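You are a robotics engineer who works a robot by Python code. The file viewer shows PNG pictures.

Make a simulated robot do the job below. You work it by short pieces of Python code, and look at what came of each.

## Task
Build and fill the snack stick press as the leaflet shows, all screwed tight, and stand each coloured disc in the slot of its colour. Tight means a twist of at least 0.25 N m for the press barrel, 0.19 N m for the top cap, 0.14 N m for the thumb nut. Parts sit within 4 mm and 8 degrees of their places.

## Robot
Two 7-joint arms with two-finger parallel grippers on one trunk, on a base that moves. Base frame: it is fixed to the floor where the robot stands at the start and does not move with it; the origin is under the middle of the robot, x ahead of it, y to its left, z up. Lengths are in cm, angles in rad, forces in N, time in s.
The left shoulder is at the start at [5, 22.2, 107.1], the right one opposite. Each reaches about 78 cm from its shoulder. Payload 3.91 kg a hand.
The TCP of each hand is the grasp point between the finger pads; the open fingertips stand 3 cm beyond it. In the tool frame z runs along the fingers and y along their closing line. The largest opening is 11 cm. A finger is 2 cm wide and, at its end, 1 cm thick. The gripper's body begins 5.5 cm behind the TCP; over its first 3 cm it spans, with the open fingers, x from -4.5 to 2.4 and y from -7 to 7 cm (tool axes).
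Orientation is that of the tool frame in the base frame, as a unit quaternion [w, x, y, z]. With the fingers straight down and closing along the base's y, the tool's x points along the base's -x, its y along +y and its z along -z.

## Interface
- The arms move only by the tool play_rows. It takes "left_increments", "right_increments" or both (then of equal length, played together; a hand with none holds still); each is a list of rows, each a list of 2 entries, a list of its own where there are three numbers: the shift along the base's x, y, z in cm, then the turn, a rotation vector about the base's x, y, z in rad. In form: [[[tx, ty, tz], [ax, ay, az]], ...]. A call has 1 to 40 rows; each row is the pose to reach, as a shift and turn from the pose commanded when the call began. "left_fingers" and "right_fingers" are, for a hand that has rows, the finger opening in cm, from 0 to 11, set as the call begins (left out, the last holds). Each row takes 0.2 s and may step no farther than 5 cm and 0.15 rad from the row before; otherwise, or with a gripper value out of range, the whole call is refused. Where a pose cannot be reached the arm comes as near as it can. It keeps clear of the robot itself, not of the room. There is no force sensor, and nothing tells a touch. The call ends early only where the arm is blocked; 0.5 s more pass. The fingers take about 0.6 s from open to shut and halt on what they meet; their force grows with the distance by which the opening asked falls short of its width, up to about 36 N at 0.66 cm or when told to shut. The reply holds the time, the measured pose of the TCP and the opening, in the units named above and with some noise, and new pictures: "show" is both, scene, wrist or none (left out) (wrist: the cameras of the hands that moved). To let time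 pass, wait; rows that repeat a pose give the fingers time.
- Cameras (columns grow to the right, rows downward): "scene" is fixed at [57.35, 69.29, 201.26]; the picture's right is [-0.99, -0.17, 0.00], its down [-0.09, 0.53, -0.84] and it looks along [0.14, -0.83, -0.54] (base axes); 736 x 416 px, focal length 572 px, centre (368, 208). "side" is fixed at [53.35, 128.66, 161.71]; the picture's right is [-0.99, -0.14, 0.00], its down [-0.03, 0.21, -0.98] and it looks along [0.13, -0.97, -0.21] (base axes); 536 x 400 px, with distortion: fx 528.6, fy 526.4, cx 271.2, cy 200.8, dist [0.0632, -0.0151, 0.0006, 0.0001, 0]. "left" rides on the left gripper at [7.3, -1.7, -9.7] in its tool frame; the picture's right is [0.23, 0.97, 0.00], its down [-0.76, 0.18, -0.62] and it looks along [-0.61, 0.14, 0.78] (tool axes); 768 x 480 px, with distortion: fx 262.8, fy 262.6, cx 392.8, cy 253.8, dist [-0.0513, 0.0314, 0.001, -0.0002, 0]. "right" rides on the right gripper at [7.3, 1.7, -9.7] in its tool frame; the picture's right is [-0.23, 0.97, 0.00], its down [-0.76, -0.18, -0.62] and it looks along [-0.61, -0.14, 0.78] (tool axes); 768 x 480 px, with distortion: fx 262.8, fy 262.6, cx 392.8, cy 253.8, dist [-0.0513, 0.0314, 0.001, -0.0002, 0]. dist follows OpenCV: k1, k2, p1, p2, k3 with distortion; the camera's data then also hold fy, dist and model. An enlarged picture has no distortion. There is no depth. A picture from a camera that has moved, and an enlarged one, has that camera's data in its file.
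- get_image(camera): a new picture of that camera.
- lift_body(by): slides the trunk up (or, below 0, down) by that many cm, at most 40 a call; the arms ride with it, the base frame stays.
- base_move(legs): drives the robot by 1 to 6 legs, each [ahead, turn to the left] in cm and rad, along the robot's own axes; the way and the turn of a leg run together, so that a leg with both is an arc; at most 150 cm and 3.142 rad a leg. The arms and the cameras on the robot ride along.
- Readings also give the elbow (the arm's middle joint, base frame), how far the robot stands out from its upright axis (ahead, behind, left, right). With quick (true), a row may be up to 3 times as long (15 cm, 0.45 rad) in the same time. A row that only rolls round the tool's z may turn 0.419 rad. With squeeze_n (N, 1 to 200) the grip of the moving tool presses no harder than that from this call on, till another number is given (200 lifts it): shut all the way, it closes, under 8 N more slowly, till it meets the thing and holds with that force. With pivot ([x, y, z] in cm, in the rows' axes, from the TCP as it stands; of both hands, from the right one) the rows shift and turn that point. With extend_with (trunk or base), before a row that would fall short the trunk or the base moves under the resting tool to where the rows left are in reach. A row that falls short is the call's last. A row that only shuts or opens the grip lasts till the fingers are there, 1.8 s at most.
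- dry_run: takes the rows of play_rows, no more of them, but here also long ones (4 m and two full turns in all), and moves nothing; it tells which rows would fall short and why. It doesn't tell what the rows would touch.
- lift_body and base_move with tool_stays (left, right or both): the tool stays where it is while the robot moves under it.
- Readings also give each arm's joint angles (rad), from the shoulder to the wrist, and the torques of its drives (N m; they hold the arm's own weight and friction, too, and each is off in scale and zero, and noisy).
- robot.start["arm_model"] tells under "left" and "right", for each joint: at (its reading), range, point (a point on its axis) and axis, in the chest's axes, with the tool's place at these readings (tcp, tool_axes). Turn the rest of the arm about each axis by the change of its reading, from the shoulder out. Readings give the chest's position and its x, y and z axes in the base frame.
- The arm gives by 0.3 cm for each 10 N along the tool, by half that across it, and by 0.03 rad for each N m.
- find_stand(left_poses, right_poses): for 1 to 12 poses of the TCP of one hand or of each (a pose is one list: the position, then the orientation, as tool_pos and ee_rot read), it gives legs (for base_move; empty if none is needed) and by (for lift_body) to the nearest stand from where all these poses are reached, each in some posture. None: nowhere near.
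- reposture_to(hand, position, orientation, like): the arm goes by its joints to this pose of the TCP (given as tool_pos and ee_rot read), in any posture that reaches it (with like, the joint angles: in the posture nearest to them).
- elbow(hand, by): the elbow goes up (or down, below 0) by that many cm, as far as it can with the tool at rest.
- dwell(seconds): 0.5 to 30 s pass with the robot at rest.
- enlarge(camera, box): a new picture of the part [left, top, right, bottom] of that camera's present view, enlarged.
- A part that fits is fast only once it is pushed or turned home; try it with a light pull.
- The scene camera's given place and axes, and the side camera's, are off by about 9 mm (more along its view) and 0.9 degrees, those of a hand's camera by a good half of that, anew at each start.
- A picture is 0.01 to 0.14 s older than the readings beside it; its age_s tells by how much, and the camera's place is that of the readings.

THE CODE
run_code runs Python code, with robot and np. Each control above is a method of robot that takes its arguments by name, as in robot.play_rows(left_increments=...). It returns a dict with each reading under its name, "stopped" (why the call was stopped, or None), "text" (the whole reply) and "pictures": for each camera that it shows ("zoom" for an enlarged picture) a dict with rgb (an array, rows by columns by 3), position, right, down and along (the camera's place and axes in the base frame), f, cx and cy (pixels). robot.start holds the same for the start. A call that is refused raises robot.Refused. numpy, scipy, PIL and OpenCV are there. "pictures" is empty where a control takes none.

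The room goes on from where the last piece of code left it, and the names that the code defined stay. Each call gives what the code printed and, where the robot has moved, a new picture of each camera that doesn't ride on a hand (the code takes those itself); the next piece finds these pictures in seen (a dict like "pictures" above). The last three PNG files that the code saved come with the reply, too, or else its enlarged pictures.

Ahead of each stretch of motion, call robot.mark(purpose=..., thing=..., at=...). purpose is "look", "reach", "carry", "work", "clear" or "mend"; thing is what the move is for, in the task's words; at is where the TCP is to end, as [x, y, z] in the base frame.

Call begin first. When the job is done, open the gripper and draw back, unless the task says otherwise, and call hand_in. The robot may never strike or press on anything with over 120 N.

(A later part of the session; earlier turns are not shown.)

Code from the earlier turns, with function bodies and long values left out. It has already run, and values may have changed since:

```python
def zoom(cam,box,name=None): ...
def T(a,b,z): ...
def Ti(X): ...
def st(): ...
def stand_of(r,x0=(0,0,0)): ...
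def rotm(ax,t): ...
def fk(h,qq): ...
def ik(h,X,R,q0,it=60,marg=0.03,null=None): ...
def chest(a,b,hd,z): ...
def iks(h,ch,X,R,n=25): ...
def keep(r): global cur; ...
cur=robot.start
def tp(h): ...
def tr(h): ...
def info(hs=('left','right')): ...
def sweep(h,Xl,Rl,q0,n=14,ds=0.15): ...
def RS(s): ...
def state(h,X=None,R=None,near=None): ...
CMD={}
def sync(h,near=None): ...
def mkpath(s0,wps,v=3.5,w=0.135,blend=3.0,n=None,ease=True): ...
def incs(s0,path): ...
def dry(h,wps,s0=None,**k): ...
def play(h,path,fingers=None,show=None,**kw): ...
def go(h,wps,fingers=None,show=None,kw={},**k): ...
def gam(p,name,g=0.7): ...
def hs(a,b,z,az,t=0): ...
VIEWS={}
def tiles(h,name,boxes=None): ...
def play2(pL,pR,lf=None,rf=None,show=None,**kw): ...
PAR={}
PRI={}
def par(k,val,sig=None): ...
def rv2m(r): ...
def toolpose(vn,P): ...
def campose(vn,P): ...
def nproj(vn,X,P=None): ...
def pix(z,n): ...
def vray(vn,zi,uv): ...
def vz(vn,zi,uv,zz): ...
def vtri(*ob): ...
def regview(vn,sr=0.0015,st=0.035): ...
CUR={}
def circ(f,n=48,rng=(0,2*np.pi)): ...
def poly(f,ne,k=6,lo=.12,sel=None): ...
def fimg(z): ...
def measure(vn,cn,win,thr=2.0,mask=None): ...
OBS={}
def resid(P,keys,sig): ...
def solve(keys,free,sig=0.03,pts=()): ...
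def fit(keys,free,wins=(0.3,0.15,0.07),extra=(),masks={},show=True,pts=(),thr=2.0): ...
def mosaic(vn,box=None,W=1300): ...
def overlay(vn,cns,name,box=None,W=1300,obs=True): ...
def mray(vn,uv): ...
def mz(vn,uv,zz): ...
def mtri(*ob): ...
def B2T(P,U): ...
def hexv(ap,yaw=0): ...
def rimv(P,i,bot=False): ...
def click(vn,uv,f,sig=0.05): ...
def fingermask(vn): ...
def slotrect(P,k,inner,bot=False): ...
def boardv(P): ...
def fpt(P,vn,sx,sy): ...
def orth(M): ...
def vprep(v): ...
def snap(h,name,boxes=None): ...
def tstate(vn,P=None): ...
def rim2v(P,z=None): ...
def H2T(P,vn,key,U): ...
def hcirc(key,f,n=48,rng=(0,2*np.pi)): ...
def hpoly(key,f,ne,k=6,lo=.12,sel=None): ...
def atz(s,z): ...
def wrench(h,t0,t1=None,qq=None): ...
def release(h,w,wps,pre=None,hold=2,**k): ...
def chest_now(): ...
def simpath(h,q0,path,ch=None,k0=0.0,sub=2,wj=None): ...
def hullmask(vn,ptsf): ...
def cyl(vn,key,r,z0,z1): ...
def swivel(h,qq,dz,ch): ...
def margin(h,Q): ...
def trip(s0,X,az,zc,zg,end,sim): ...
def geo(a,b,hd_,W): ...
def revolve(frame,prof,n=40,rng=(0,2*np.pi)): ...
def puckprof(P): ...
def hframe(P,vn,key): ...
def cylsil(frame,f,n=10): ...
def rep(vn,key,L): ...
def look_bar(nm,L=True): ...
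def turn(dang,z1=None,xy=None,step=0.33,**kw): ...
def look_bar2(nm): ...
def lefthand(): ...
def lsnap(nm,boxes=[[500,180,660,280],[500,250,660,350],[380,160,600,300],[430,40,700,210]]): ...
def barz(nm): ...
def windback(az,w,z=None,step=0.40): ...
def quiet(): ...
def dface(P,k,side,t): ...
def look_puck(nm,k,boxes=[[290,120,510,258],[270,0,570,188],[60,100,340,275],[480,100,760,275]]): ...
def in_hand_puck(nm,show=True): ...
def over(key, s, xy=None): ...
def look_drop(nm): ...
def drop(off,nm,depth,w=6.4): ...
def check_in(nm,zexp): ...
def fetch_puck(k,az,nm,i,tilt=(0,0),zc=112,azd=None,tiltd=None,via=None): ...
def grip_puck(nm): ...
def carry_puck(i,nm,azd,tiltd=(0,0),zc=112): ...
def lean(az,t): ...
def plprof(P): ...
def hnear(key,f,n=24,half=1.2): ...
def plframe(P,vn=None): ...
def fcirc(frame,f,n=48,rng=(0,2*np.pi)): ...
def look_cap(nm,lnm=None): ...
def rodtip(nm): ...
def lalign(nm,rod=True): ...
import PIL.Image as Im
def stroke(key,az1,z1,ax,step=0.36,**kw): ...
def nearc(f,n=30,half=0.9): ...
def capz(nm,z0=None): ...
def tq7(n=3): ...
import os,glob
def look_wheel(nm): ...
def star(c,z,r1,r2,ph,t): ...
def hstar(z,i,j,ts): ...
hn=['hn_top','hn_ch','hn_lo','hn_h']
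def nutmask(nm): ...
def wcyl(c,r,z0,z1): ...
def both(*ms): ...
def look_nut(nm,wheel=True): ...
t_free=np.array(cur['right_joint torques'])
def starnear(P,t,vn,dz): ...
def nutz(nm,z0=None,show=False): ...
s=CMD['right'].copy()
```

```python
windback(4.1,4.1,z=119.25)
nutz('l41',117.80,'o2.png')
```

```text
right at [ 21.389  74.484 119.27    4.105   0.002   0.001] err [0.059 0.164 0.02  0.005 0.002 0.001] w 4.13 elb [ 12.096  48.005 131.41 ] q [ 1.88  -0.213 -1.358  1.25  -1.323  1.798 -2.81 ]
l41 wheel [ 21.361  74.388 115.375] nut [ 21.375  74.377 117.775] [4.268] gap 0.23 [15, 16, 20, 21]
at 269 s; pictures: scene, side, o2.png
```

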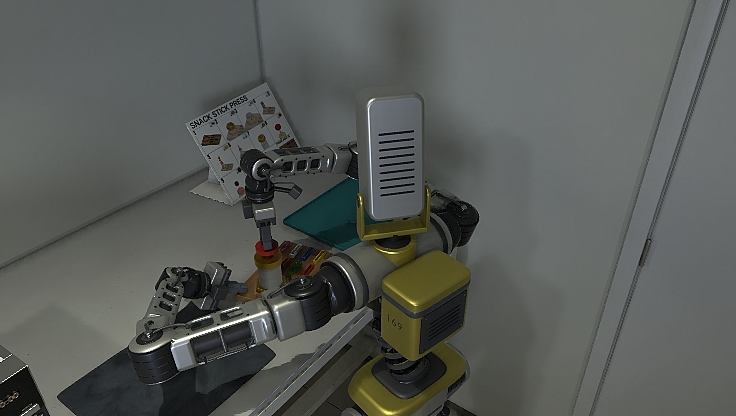

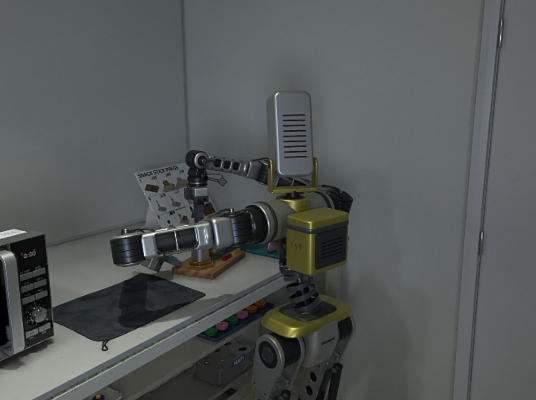

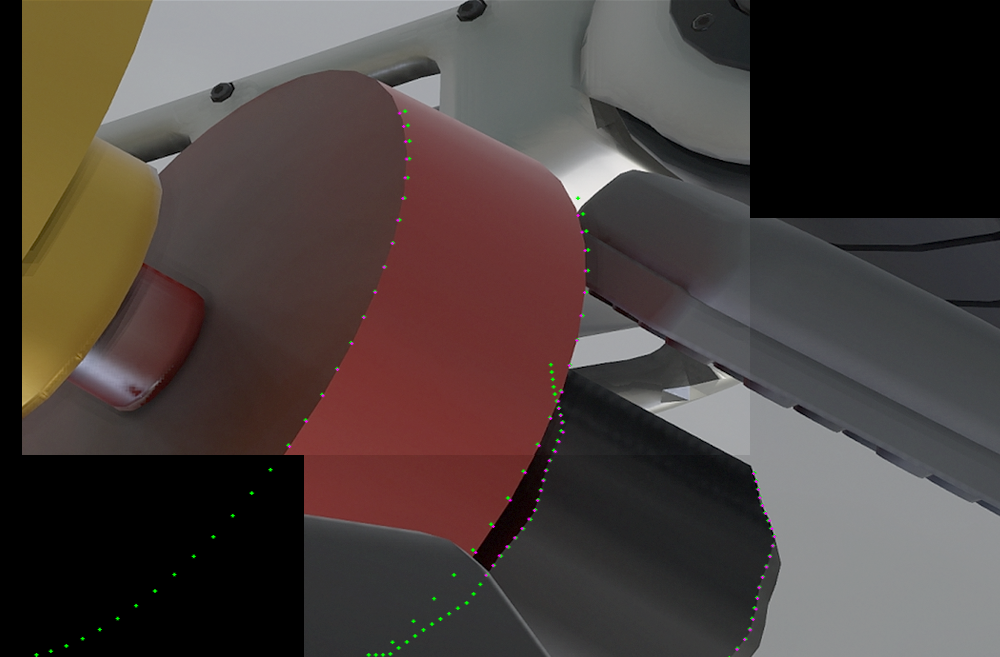

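```python
s=CMD['right'].copy(); s[:2]=[21.33,74.30]; s[3]=4.01
play('right',[s],fingers=0,squeeze_n=20)
stroke('hc0',4.01-11*np.pi/6,118.75,np.array([21.33,74.32]),squeeze_n=20)
if cur['right_joint torques'][6]<0.17:
    windback(4.0,4.1,z=119.15)
    nutz('l42',117.66,'o2.png')
```

```text
right at [ 21.349  74.363 119.41    4.013   0.002   0.001] err [0.019 0.063 0.16  0.003 0.002 0.001] w 2.84 elb [ 11.824  47.947 131.75 ] q [ 1.899 -0.208 -1.381  1.253 -1.299  1.778 -2.721]
right at [ 21.412  74.305 119.13   -1.751   0.001   0.002] err [ 0.082 -0.015  0.38  -0.001  0.001  0.002] w 2.85 elb [  4.007  52.386 143.39 ] q [ 2.466 -0.297 -2.072  1.251 -0.468  1.325  2.676]
   tq [6.82, 4.25, 1.43, -3.05, 0.15, 0.06, 0.01] left [ 26.839  81.42  103.73 ]
right at [ 21.367  74.283 119.11    4.007   0.      0.   ] err [ 0.037 -0.037 -0.04   0.007  0.     0.   ] w 4.15 elb [ 11.94   48.072 131.14 ] q [ 1.883 -0.209 -1.363  1.253 -1.316  1.792 -2.714]
l42 wheel [ 21.373  74.381 115.459] nut [ 21.38   74.372 117.744] [4.257] gap 0.115 [16, 15, 13, 22]
at 277 s; pictures: scene, side, o2.png
```

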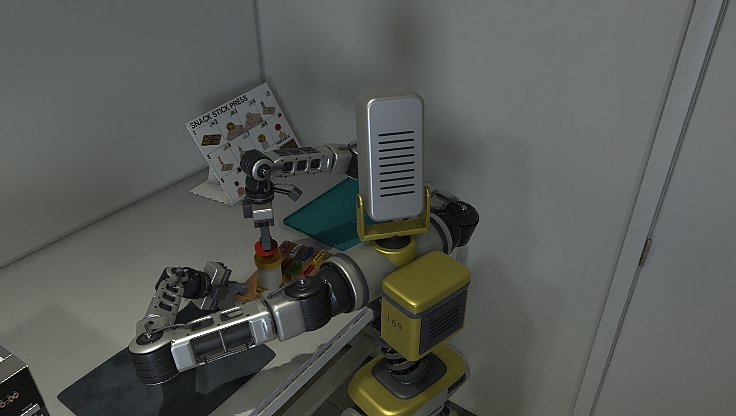

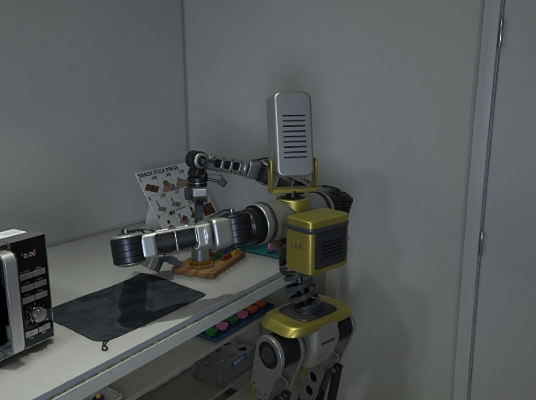

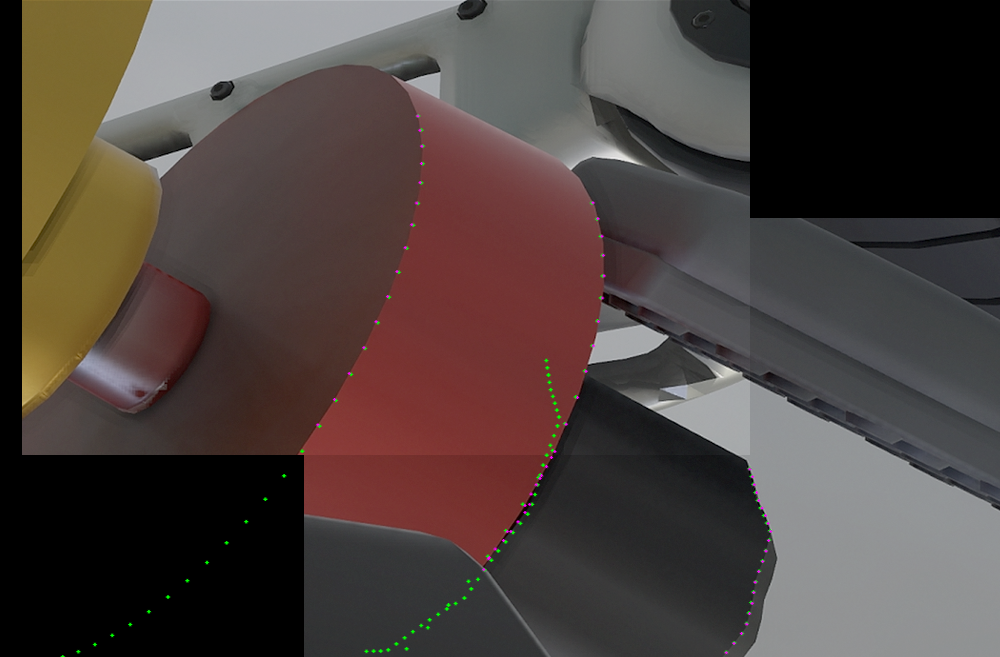

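```python
s=CMD['right'].copy(); s[:2]=[21.35,74.33]; s[3]=4.0
play('right',[s],fingers=0,squeeze_n=20)
stroke('hc0',1.2,118.6,np.array([21.33,74.32]),squeeze_n=20)
print(wrench('right',t_free))
nutz('l43',117.68,'o2.png')
```

```text
right at [ 21.474  74.448 119.17    4.      0.006  -0.001] err [ 0.124  0.118  0.02   0.     0.006 -0.001] w 2.87 elb [ 11.694  47.916 131.27 ] q [ 1.885 -0.208 -1.365  1.26  -1.318  1.789 -2.704]
right at [ 21.327  74.408 119.07    1.197   0.004   0.007] err [-0.003  0.088  0.47  -0.003  0.004  0.007] w 2.87 elb [  9.145  48.405 137.71 ] q [ 2.15  -0.192 -1.688  1.264 -0.958  1.532 -0.017]
   tq [7.81, 2.32, 1.67, -1.39, -0.14, 0.3, 0.05] left [ 26.839  81.42  103.73 ]
[ 5.985  0.659 -8.9   -0.506  1.008 -0.057]
l43 wheel [ 21.368  74.384 115.431] nut [ 21.37  74.38 117.69] [4.208] gap 0.089 [16, 15, 10, 15]
at 280 s; pictures: scene, side, o2.png
```

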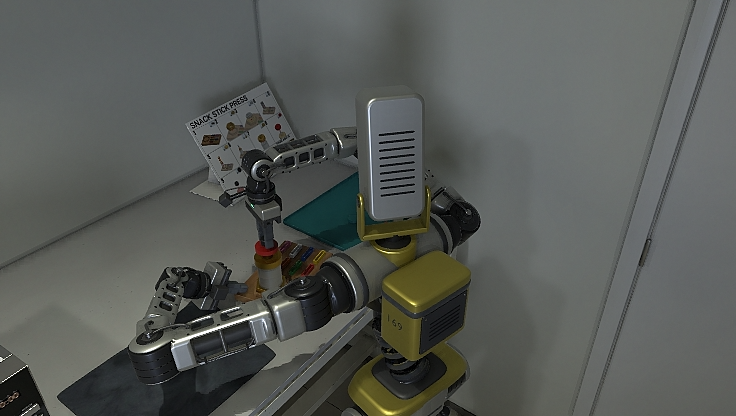

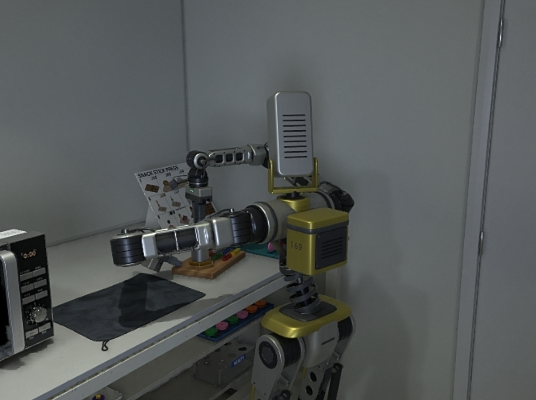

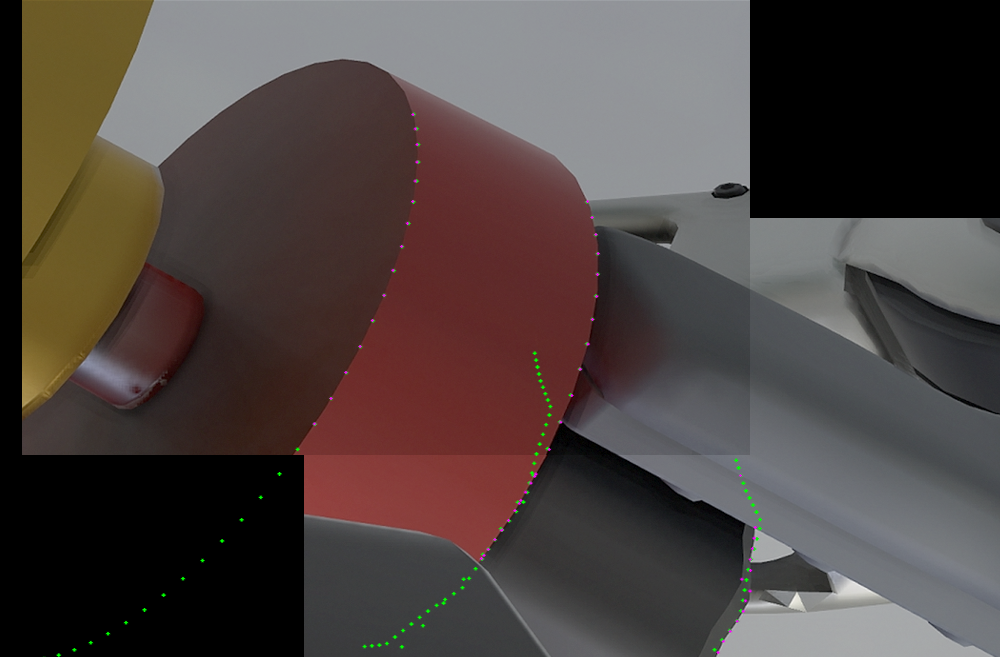

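```python
def nutz(nm,ph,z0=None,show=False):
    if nm not in VIEWS: lsnap(nm,[[600,310,700,372],[560,280,660,342]])
    if z0 is not None: PAR['nutL'][2]=z0
    ph=(ph+np.pi/12-4.36+np.pi/12)%(np.pi/6)-np.pi/12+4.36; par('nphL',[ph],[.03])
    fit([(nm,'wL_t'),(nm,'wL_b')],['whL'],wins=(0.15,0.08,0.04),show=False,thr=3)
    fit([(nm,'nL_ch')],['nutL','nphL'],wins=(0.12,0.08,0.04),show=False,thr=2)
    print(nm,'wheel',PAR['whL'],'nut',PAR['nutL'],PAR['nphL'],'gap',round(PAR['nutL'][2]-2.17-PAR['whL'][2],3),[len(OBS[(nm,c)]) for c in ('wL_t','wL_b','nL_ch')])
    if show: overlay(nm,['wL_t','wL_b','nL_ch'],show,box=[560,280,700,372],W=1000)
nutz('l42',4.0,117.74); nutz('l43',1.2,117.66)
stroke('hc0',-0.3,118.55,np.array([21.33,74.32]),squeeze_n=20)
nutz('l44',-0.3,117.63,'o1.png')
if cur['right_joint torques'][6]<0.15:
    stroke('hc0',-1.76,118.5,np.array([21.33,74.32]),squeeze_n=20)
    nutz('l45',-1.76,117.60,'o2.png')
```

```text
l42 wheel [ 21.373  74.381 115.459] nut [ 21.377  74.374 117.748] [4.258] gap 0.119 [16, 15, 22]
l43 wheel [ 21.368  74.384 115.431] nut [ 21.364  74.386 117.706] [4.607] gap 0.105 [16, 15, 14]
right at [ 21.372  74.408 119.05   -0.3     0.006   0.004] err [0.042 0.088 0.5   0.    0.006 0.004] w 2.87 elb [  6.348  49.968 141.34 ] q [ 2.332 -0.236 -1.904  1.258 -0.695  1.401  1.354]
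   tq [7.03, 3.08, 1.8, -1.97, 0.12, 0.17, 0.07] left [ 26.839  81.42  103.73 ]
l44 wheel [ 21.368  74.384 115.426] nut [ 21.363  74.386 117.614] [4.149] gap 0.019 [16, 15, 20]
right at [ 21.412  74.461 119.11   -1.766   0.004  -0.001] err [ 0.082  0.141  0.61  -0.006  0.004 -0.001] w 2.87 elb [  3.09   52.921 143.91 ] q [ 2.503 -0.319 -2.119  1.255 -0.407  1.306  2.651]
   tq [5.77, 4.7, 0.7, -1.51, -0.09, -0.13, 0.13] left [ 26.839  81.42  103.73 ]
l45 wheel [ 21.382  74.373 115.444] nut [ 21.37   74.38  117.664] [4.261] gap 0.05 [14, 15, 9]
at 283 s; pictures: scene, side, o1.png, o2.png
```

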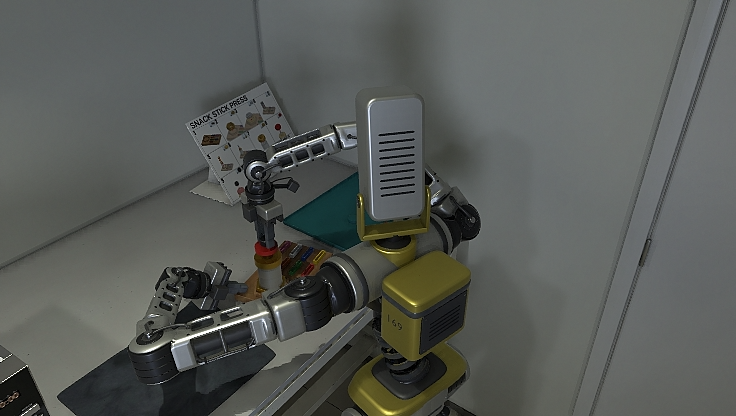

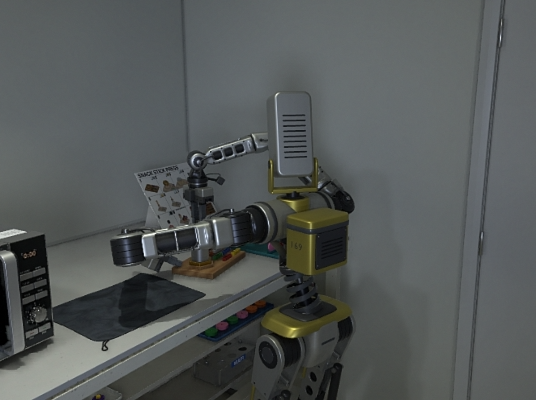

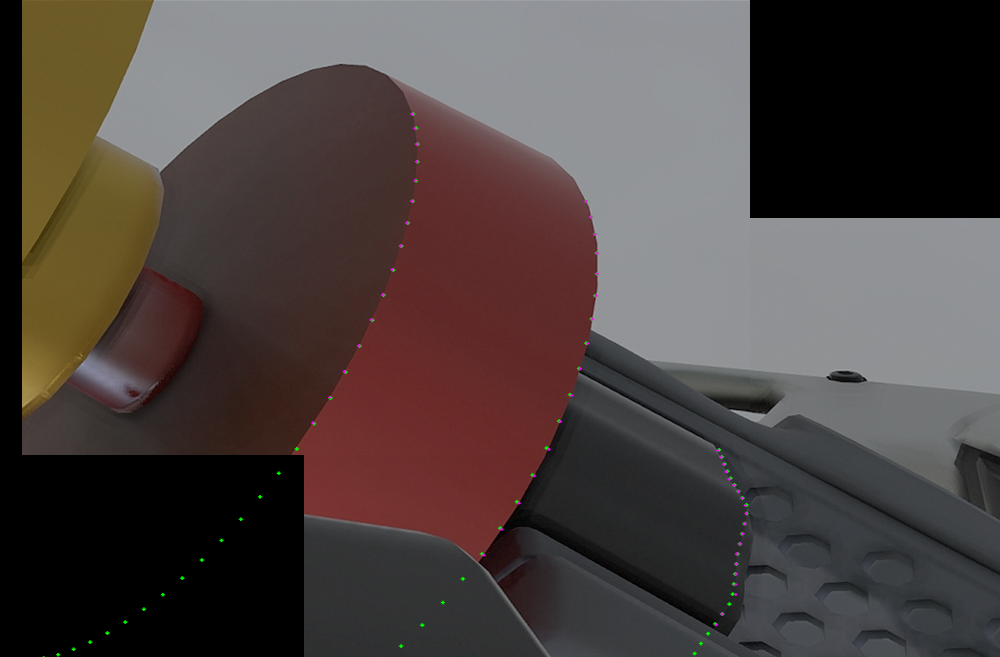

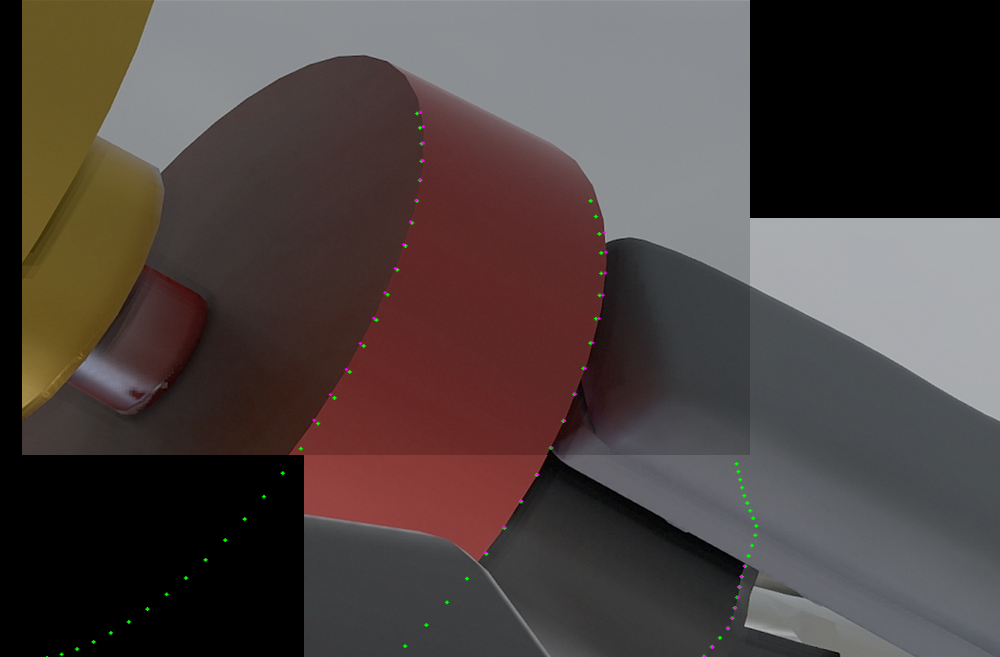

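```python
snap('right','r61',[[280,130,510,274],[335,200,455,275],[325,150,465,238]])
windback(-1.76+np.pi,4.1,z=119.05)
nutz('l46',-1.76,117.60,'o1.png')
snap('right','r62',[[280,130,510,274],[335,200,455,275],[325,150,465,238]]); PRI['v_r62']=(np.zeros(6),np.array([.002]*3+[.15]*3))
overlay('r62',['whT','capT'],'o2.png',box=[290,130,500,290],W=1000)
```

```text
right at [ 21.372  74.43  119.11    1.386   0.004   0.005] err [0.042 0.11  0.06  0.005 0.004 0.005] w 4.13 elb [  9.762  48.044 136.24 ] q [ 2.091 -0.19  -1.616  1.264 -1.042  1.588 -0.171]
l46 wheel [ 21.381  74.373 115.471] nut [ 21.374  74.376 117.682] [4.257] gap 0.041 [14, 15, 20]
at 285 s; pictures: scene, side, o1.png, o2.png
```

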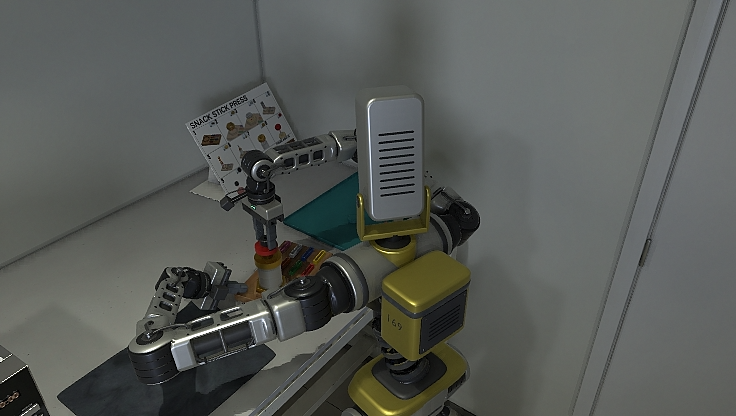

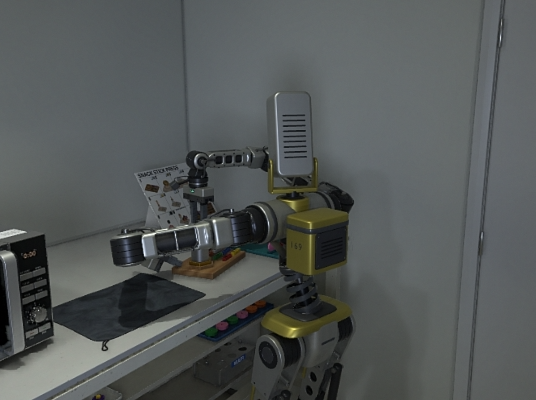

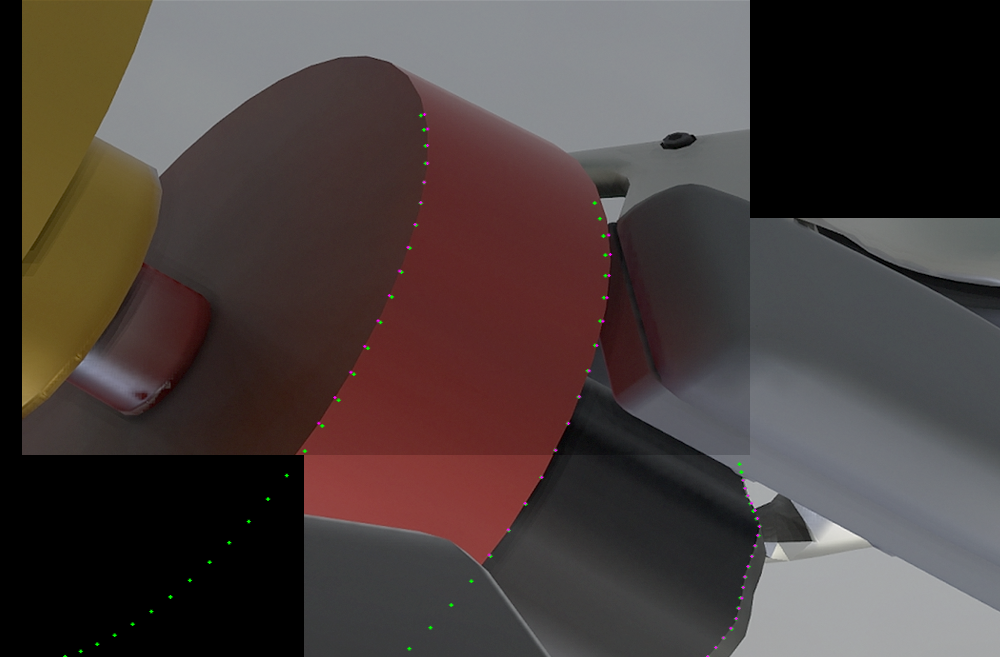

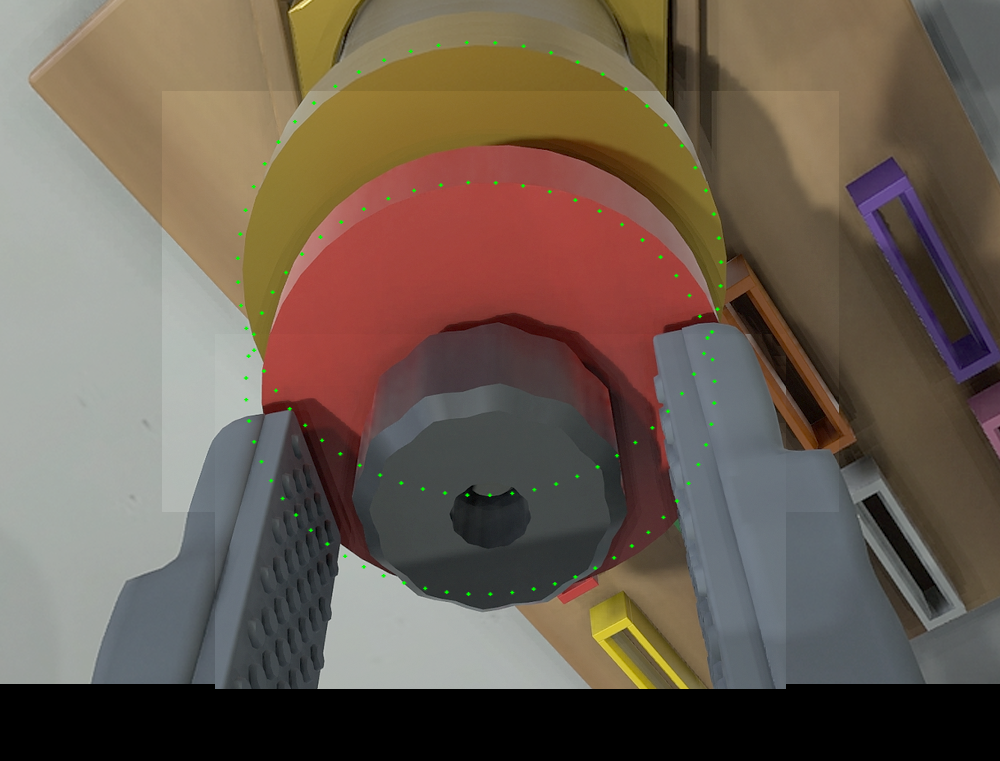

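```python
par('tipd',[0.0,0.0,0.68],[.01,.01,1]); par('whN',[0,0,2.17,0,0],[.3,.3,.5,.05,.05])
def g_tip(P,t,vn):
    o,R=hframe(P,vn,'hn'); cam=R.T@(campose(vn,P)[0]-o); th=np.arctan2(cam[1],cam[0])+np.pi+(2*t-1)*0.8
    return o+np.stack([P['tipd'][0]+0.296*np.cos(th),P['tipd'][1]+0.296*np.sin(th),-P['tipd'][2]+0*t],1)@R.T
CUR['tipin']=(g_tip,(np.arange(12)+.5)/12)
def g_wh(dz,near):
    def g(P,t,vn):
        o,R=hframe(P,vn,'hn'); w=P['whN']; R2=R@rv2m(np.r_[w[3:5],0]); o2=o+R@np.r_[w[0],w[1],-w[2]]
        cam=R2.T@(campose(vn,P)[0]-o2); th=np.arctan2(cam[1],cam[0])+(2*t-1)*near
        return o2+np.stack([2.893*np.cos(th),2.893*np.sin(th),-dz+0*t],1)@R2.T
    return g
CUR['whN_t']=(g_wh(0,np.pi),(np.arange(90)+.5)/90); CUR['whN_b']=(g_wh(1.187,0.9),(np.arange(30)+.5)/30)
def gauge(nm,show=None,new=False):
    if new: snap('right',nm,[[280,130,510,274],[335,200,455,275],[325,150,465,238],[365,230,429,270]])
    PRI['v_'+nm]=(np.zeros(6),np.array([.002]*3+[.15]*3)); PRI['hn']=(np.array([0,0,1.45,0,0,0]),np.array([.5,.5,.5,.02,.02,.3]))
    fit([(nm,c) for c in hn],['hn'],wins=(0.15,0.08,0.04),show=False)
    fit([(nm,'tipin')],['tipd'],wins=(0.08,0.04),show=False,thr=1.5)
    fit([(nm,'whN_t'),(nm,'whN_b')],['whN'],wins=(0.2,0.1,0.04),show=False,masks={nm:nutmask(nm)})
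    o,R=hframe(PAR,nm,'hn'); w=PAR['whN']
    print(nm,'hn',PAR['hn'],'tip depth',PAR['tipd'][2].round(3),len(OBS[(nm,'tipin')]),'wheel',w,'ecc(table)',R@np.r_[w[:2],0],'tilt(table)',R@np.r_[w[3:5],0],'nut axis',R[:,2])
    if show: overlay(nm,hn+['tipin','whN_t','whN_b'],show,box=[320,150,470,290],W=1000)
gauge('r61','o1.png'); gauge('r62','o2.png')
for nm in ('r58','r59','r60'):
    PAR['whN'][2]={'r58':3.0,'r59':2.65,'r60':2.55}[nm]; gauge(nm)
PAR['whN'][2]=2.2; PAR['tipd'][2]=0.68
```

```text
r61 hn [-0.039  0.003  1.363 -0.003 -0.002 -0.016] tip depth 0.679 12 wheel [-0.059  0.094  2.334 -0.002 -0.005] ecc(table) [ 0.104  0.038 -0.   ] tilt(table) [-0.004  0.003 -0.   ] nut axis [-0.001  0.003  1.   ]
r62 hn [ 0.107  0.054  1.308  0.002  0.003 -0.025] tip depth 0.814 12 wheel [-0.082 -0.059  2.315  0.001 -0.001] ecc(table) [ 0.041 -0.093 -0.   ] tilt(table) [0.001 0.001 0.   ] nut axis [-0.003 -0.001  1.   ]
r58 hn [0.034 0.007 1.413 0.    0.004 0.   ] tip depth 0.849 11 wheel [ 0.021 -0.042  2.955 -0.003 -0.004] ecc(table) [-0.047  0.007  0.   ] tilt(table) [-0.001  0.004 -0.   ] nut axis [0.001 0.004 1.   ]
r59 hn [ 0.034  0.007  1.413 -0.     0.003  0.   ] tip depth 0.855 10 wheel [-0.001  0.014  2.675  0.001 -0.003] ecc(table) [ 0.012 -0.007  0.   ] tilt(table) [-0.003  0.001 -0.   ] nut axis [-0.001  0.004  1.   ]
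r60 hn [ 0.034  0.006  1.413 -0.     0.003 -0.001] tip depth 0.833 10 wheel [-0.027 -0.022  2.597 -0.001 -0.004] ecc(table) [-0.02   0.029 -0.   ] tilt(table) [-0.004  0.001 -0.   ] nut axis [-0.003 -0.001  1.   ]
at 285 s; pictures: o1.png, o2.png
```

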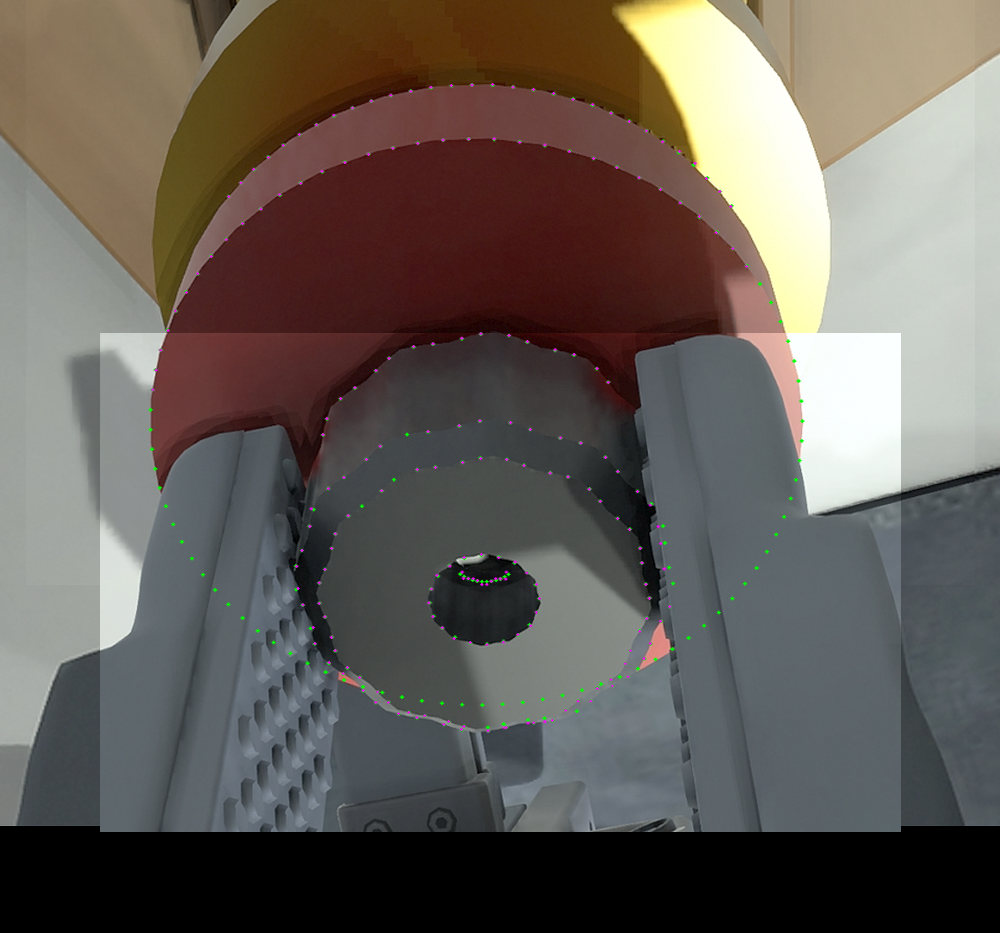

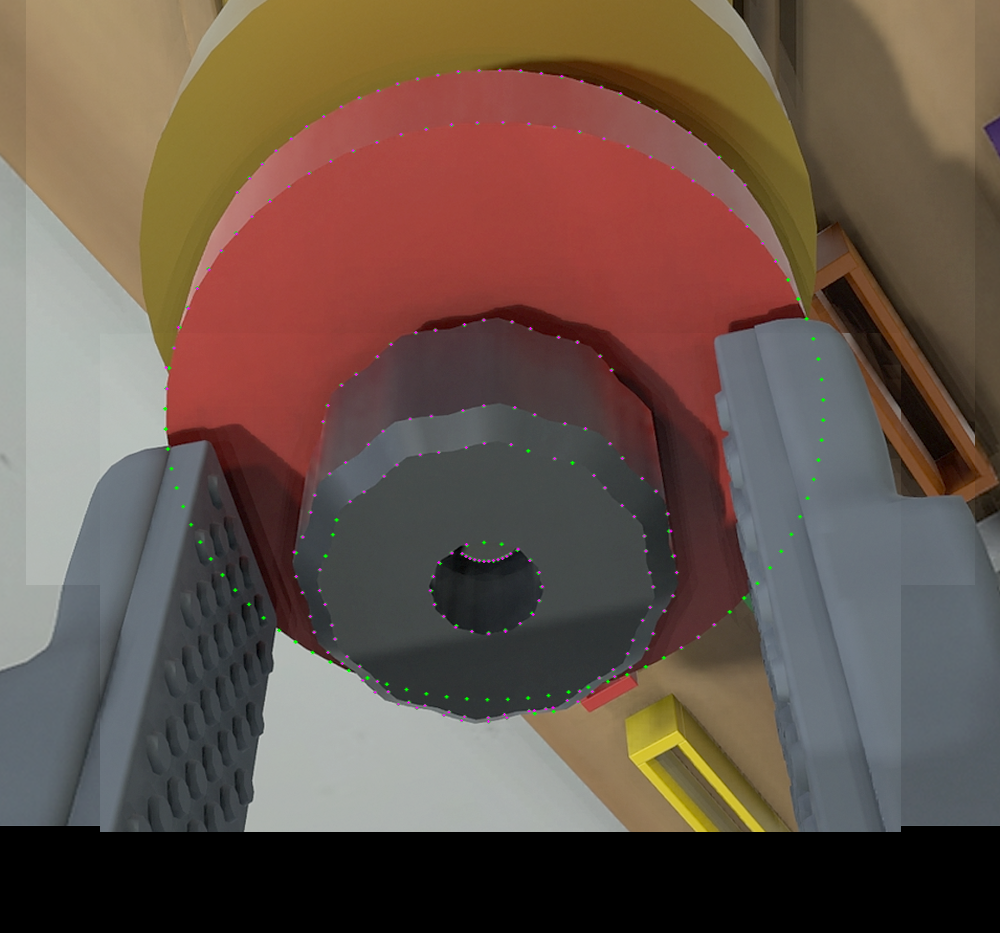

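```python
s=CMD['right'].copy(); s[:2]=[21.33,74.33]; s[3]=1.36
play('right',[s],fingers=0,squeeze_n=30)
t_free=np.array(cur['right_joint torques']); print(t_free)
gauge('r63',new=True)
e=s.copy(); e[2]-=0.85
P=[atz(s,s[2]-0.5),e]+[e-np.r_[0,0,0,d,0,0] for d in (0.25,0.55,0.8)]
play('right',P); print(cur['right_joint torques'],wrench('right',t_free))
gauge('r64','o2.png',new=True)
nutz('l47',0.56,117.62,'o1.png')
```

```text
right at [ 21.421  74.309 119.17    1.36    0.003   0.   ] err [ 0.091 -0.021  0.12   0.     0.003  0.   ] w 2.82 elb [  9.579  48.119 136.62 ] q [ 2.094 -0.192 -1.618  1.258 -1.037  1.59  -0.148]
[10.11  4.62  5.24 -2.99  0.02 -0.04 -0.07]
r63 hn [ 0.096 -0.001  1.346 -0.004  0.003 -0.009] tip depth 0.814 12 wheel [-0.084  0.086  2.324 -0.003 -0.002] ecc(table) [-0.102 -0.063 -0.001] tilt(table) [ 0.001 -0.004  0.   ] nut axis [-0.006  0.001  1.   ]
right at [ 21.479  74.417 119.08    0.571   0.004   0.009] err [0.149 0.087 0.88  0.011 0.004 0.009] w 2.82 elb [  8.805  48.392 138.21 ] q [ 2.182 -0.197 -1.726  1.262 -0.915  1.506  0.592]
[5.41, 2.11, 1.14, -0.65, -0.14, -0.36, 0.12] [  1.071  -0.768 -16.548   0.385  -0.102  -0.19 ]
r64 hn [ 0.097  0.     1.342 -0.003  0.004 -0.005] tip depth 0.812 12 wheel [-0.09   0.084  2.31  -0.003  0.001] ecc(table) [-0.121  0.023 -0.   ] tilt(table) [-0.003 -0.    -0.   ] nut axis [-0.003 -0.006  1.   ]
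l47 wheel [ 21.365  74.386 115.4  ] nut [ 21.373  74.377 117.669] [4.487] gap 0.099 [16, 16, 13]
at 288 s; pictures: scene, side, o2.png, o1.png
```

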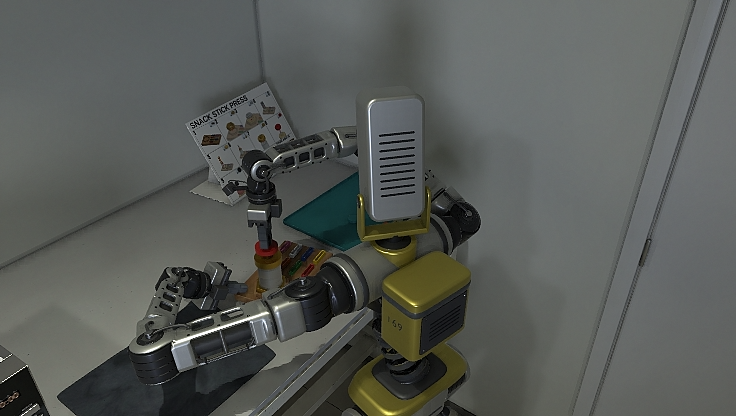

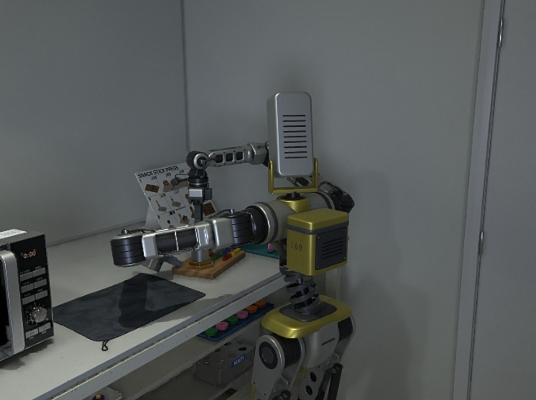

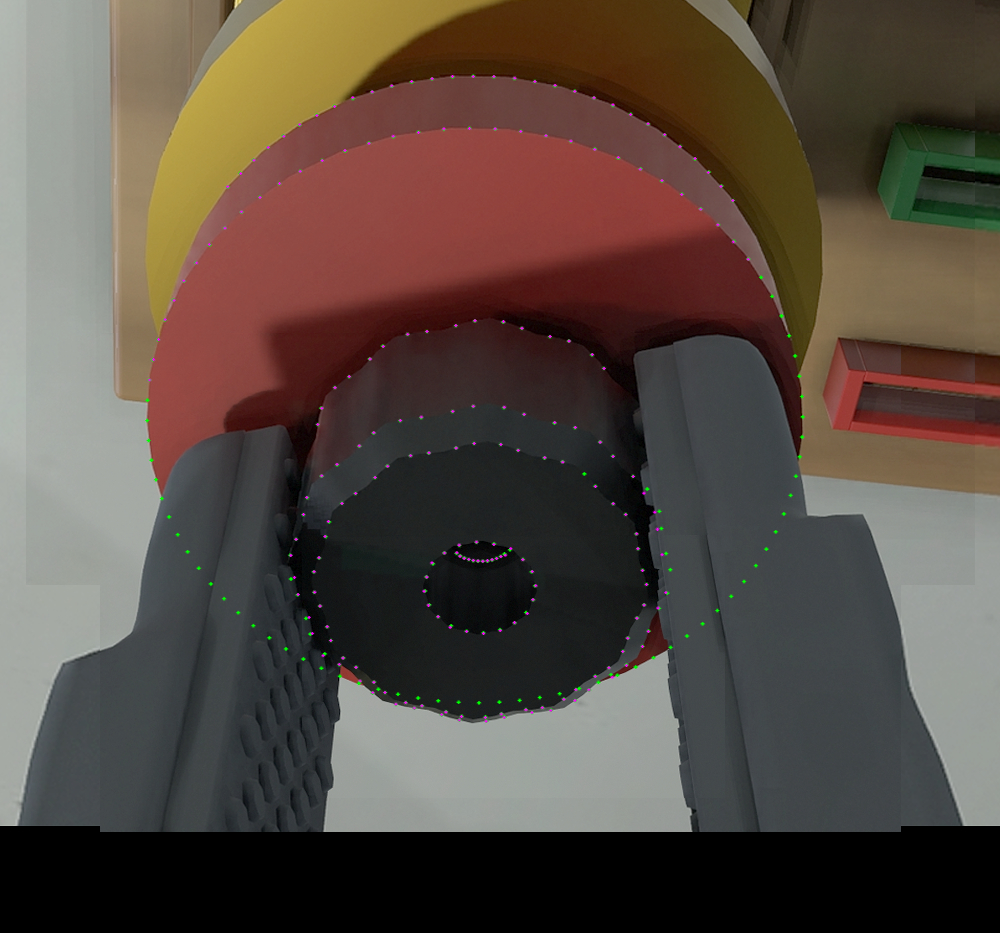

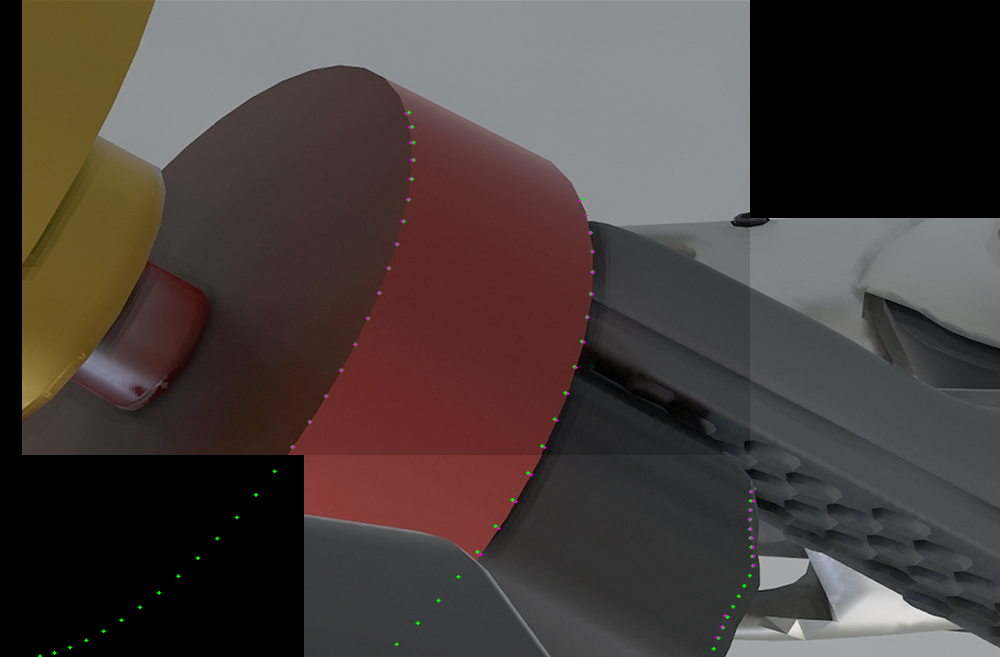

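```python
gauge('r62','o1.png'); gauge('r63','o2.png')
overlay('r62',[],'o1.png',box=[310,150,480,290],W=1100)
overlay('r63',[],'o2.png',box=[310,150,480,290],W=1100)
print(campose('l47',PAR)[0], Ti(tp('left')), cur['left_joint angles'], Ti(cur['left_elbow']))
```

```text
r62 hn [ 0.107  0.054  1.308  0.002  0.003 -0.025] tip depth 0.814 12 wheel [-0.082 -0.059  2.315  0.001 -0.001] ecc(table) [ 0.041 -0.093  0.   ] tilt(table) [0.001 0.001 0.   ] nut axis [-0.003 -0.001  1.   ]
r63 hn [ 0.096 -0.001  1.346 -0.004  0.003 -0.009] tip depth 0.814 12 wheel [-0.084  0.086  2.325 -0.003 -0.002] ecc(table) [-0.102 -0.063 -0.001] tilt(table) [ 0.001 -0.004  0.   ] nut axis [-0.006  0.001  1.   ]
[ 34.654  88.105 107.846] [ 26.839  81.42  103.73 ] [1.354, 1.354, -1.585, 1.897, -0.703, 0.956, 0.18] [  8.372 115.487 120.52 ]
at 288 s; pictures: o1.png, o2.png
```

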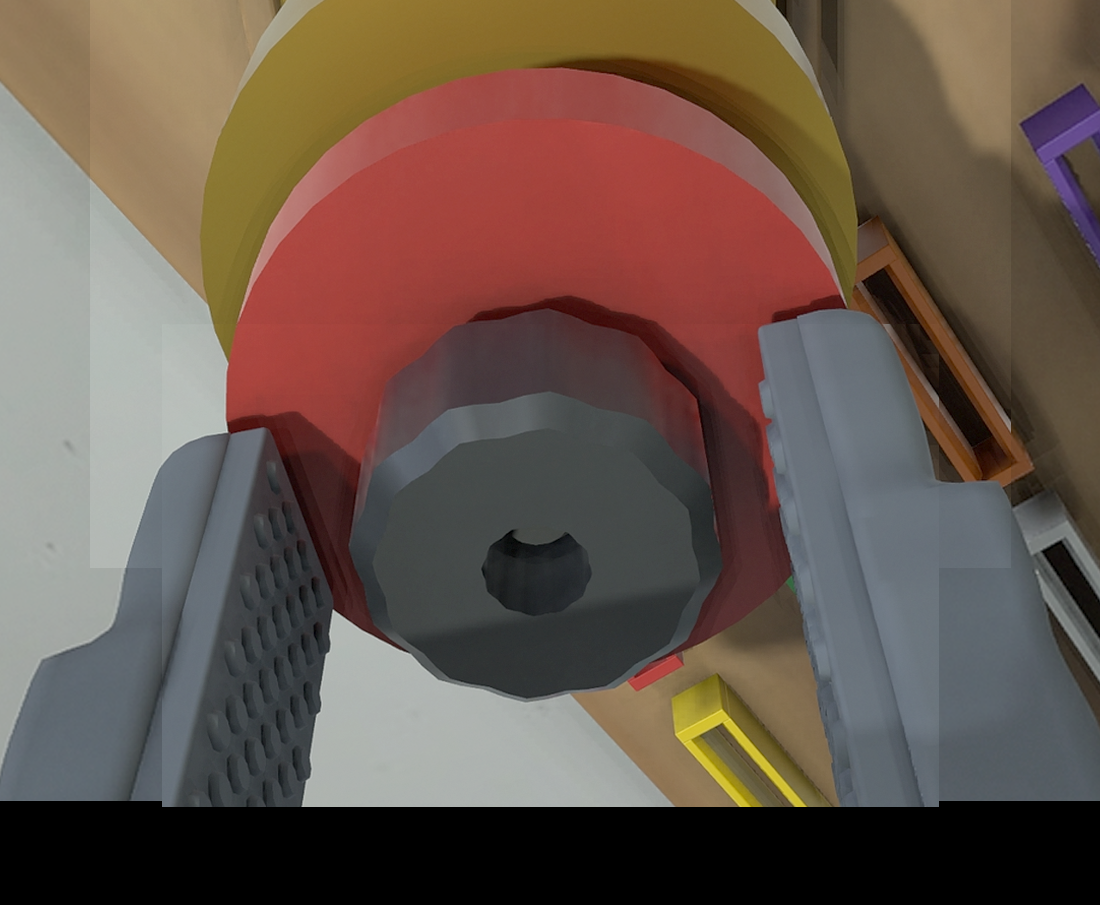

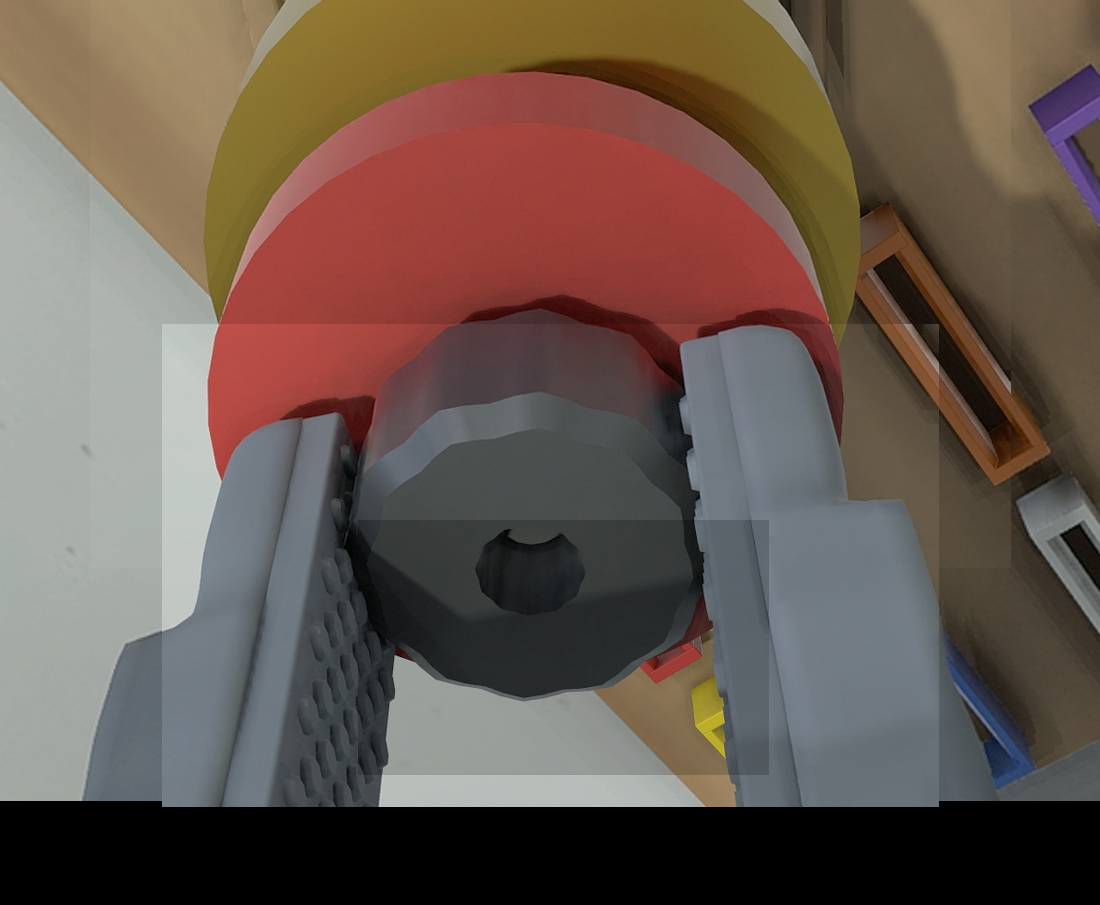

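```python
def crop(nm,box,W=520,gain=None):
    overlay(nm,[],'t.png',box=box,W=W); a=np.asarray(Im.open('t.png').convert('RGB')).astype(float); os.remove('t.png')
    hi=np.percentile(a,99.5); return np.clip((a/hi)**0.7*255,0,255).astype(np.uint8)
snap('right','r65',[[375,238,415,263]])
ims=[crop(n,[380,238,410,264]) for n in ('r62','r63','r64','r65')]
Im.fromarray(np.vstack([np.hstack(ims[:2]),np.hstack(ims[2:])])).save('o.png')
zoom('side',[170,195,235,245],'o1.png')
zoom('scene',[240,225,295,265],'o2.png')
print({k:PAR[k] for k in PAR if k.startswith('p') and len(PAR[k])<8})
```

```text
{'plun': array([ 38.284,  44.606, 100.268,   2.469]), 'ptip': array([108.246,   0.296]), 'psh': array([105.725,   0.55 ]), 'p3': array([39.062, 22.804]), 'p2': array([26.54 , 26.114]), 'p4': array([ 7.965, 14.03 ]), 'puck': array([2.428, 1.463, 0.29 ]), 'p1': array([16.668, 44.977]), 'pin': array([ 21.4 ,  74.35, 107.94]), 'pl': array([2.519, 0.765, 0.066, 0.6  , 0.4  ])}
at 288 s; pictures: o.png, o1.png, o2.png
```

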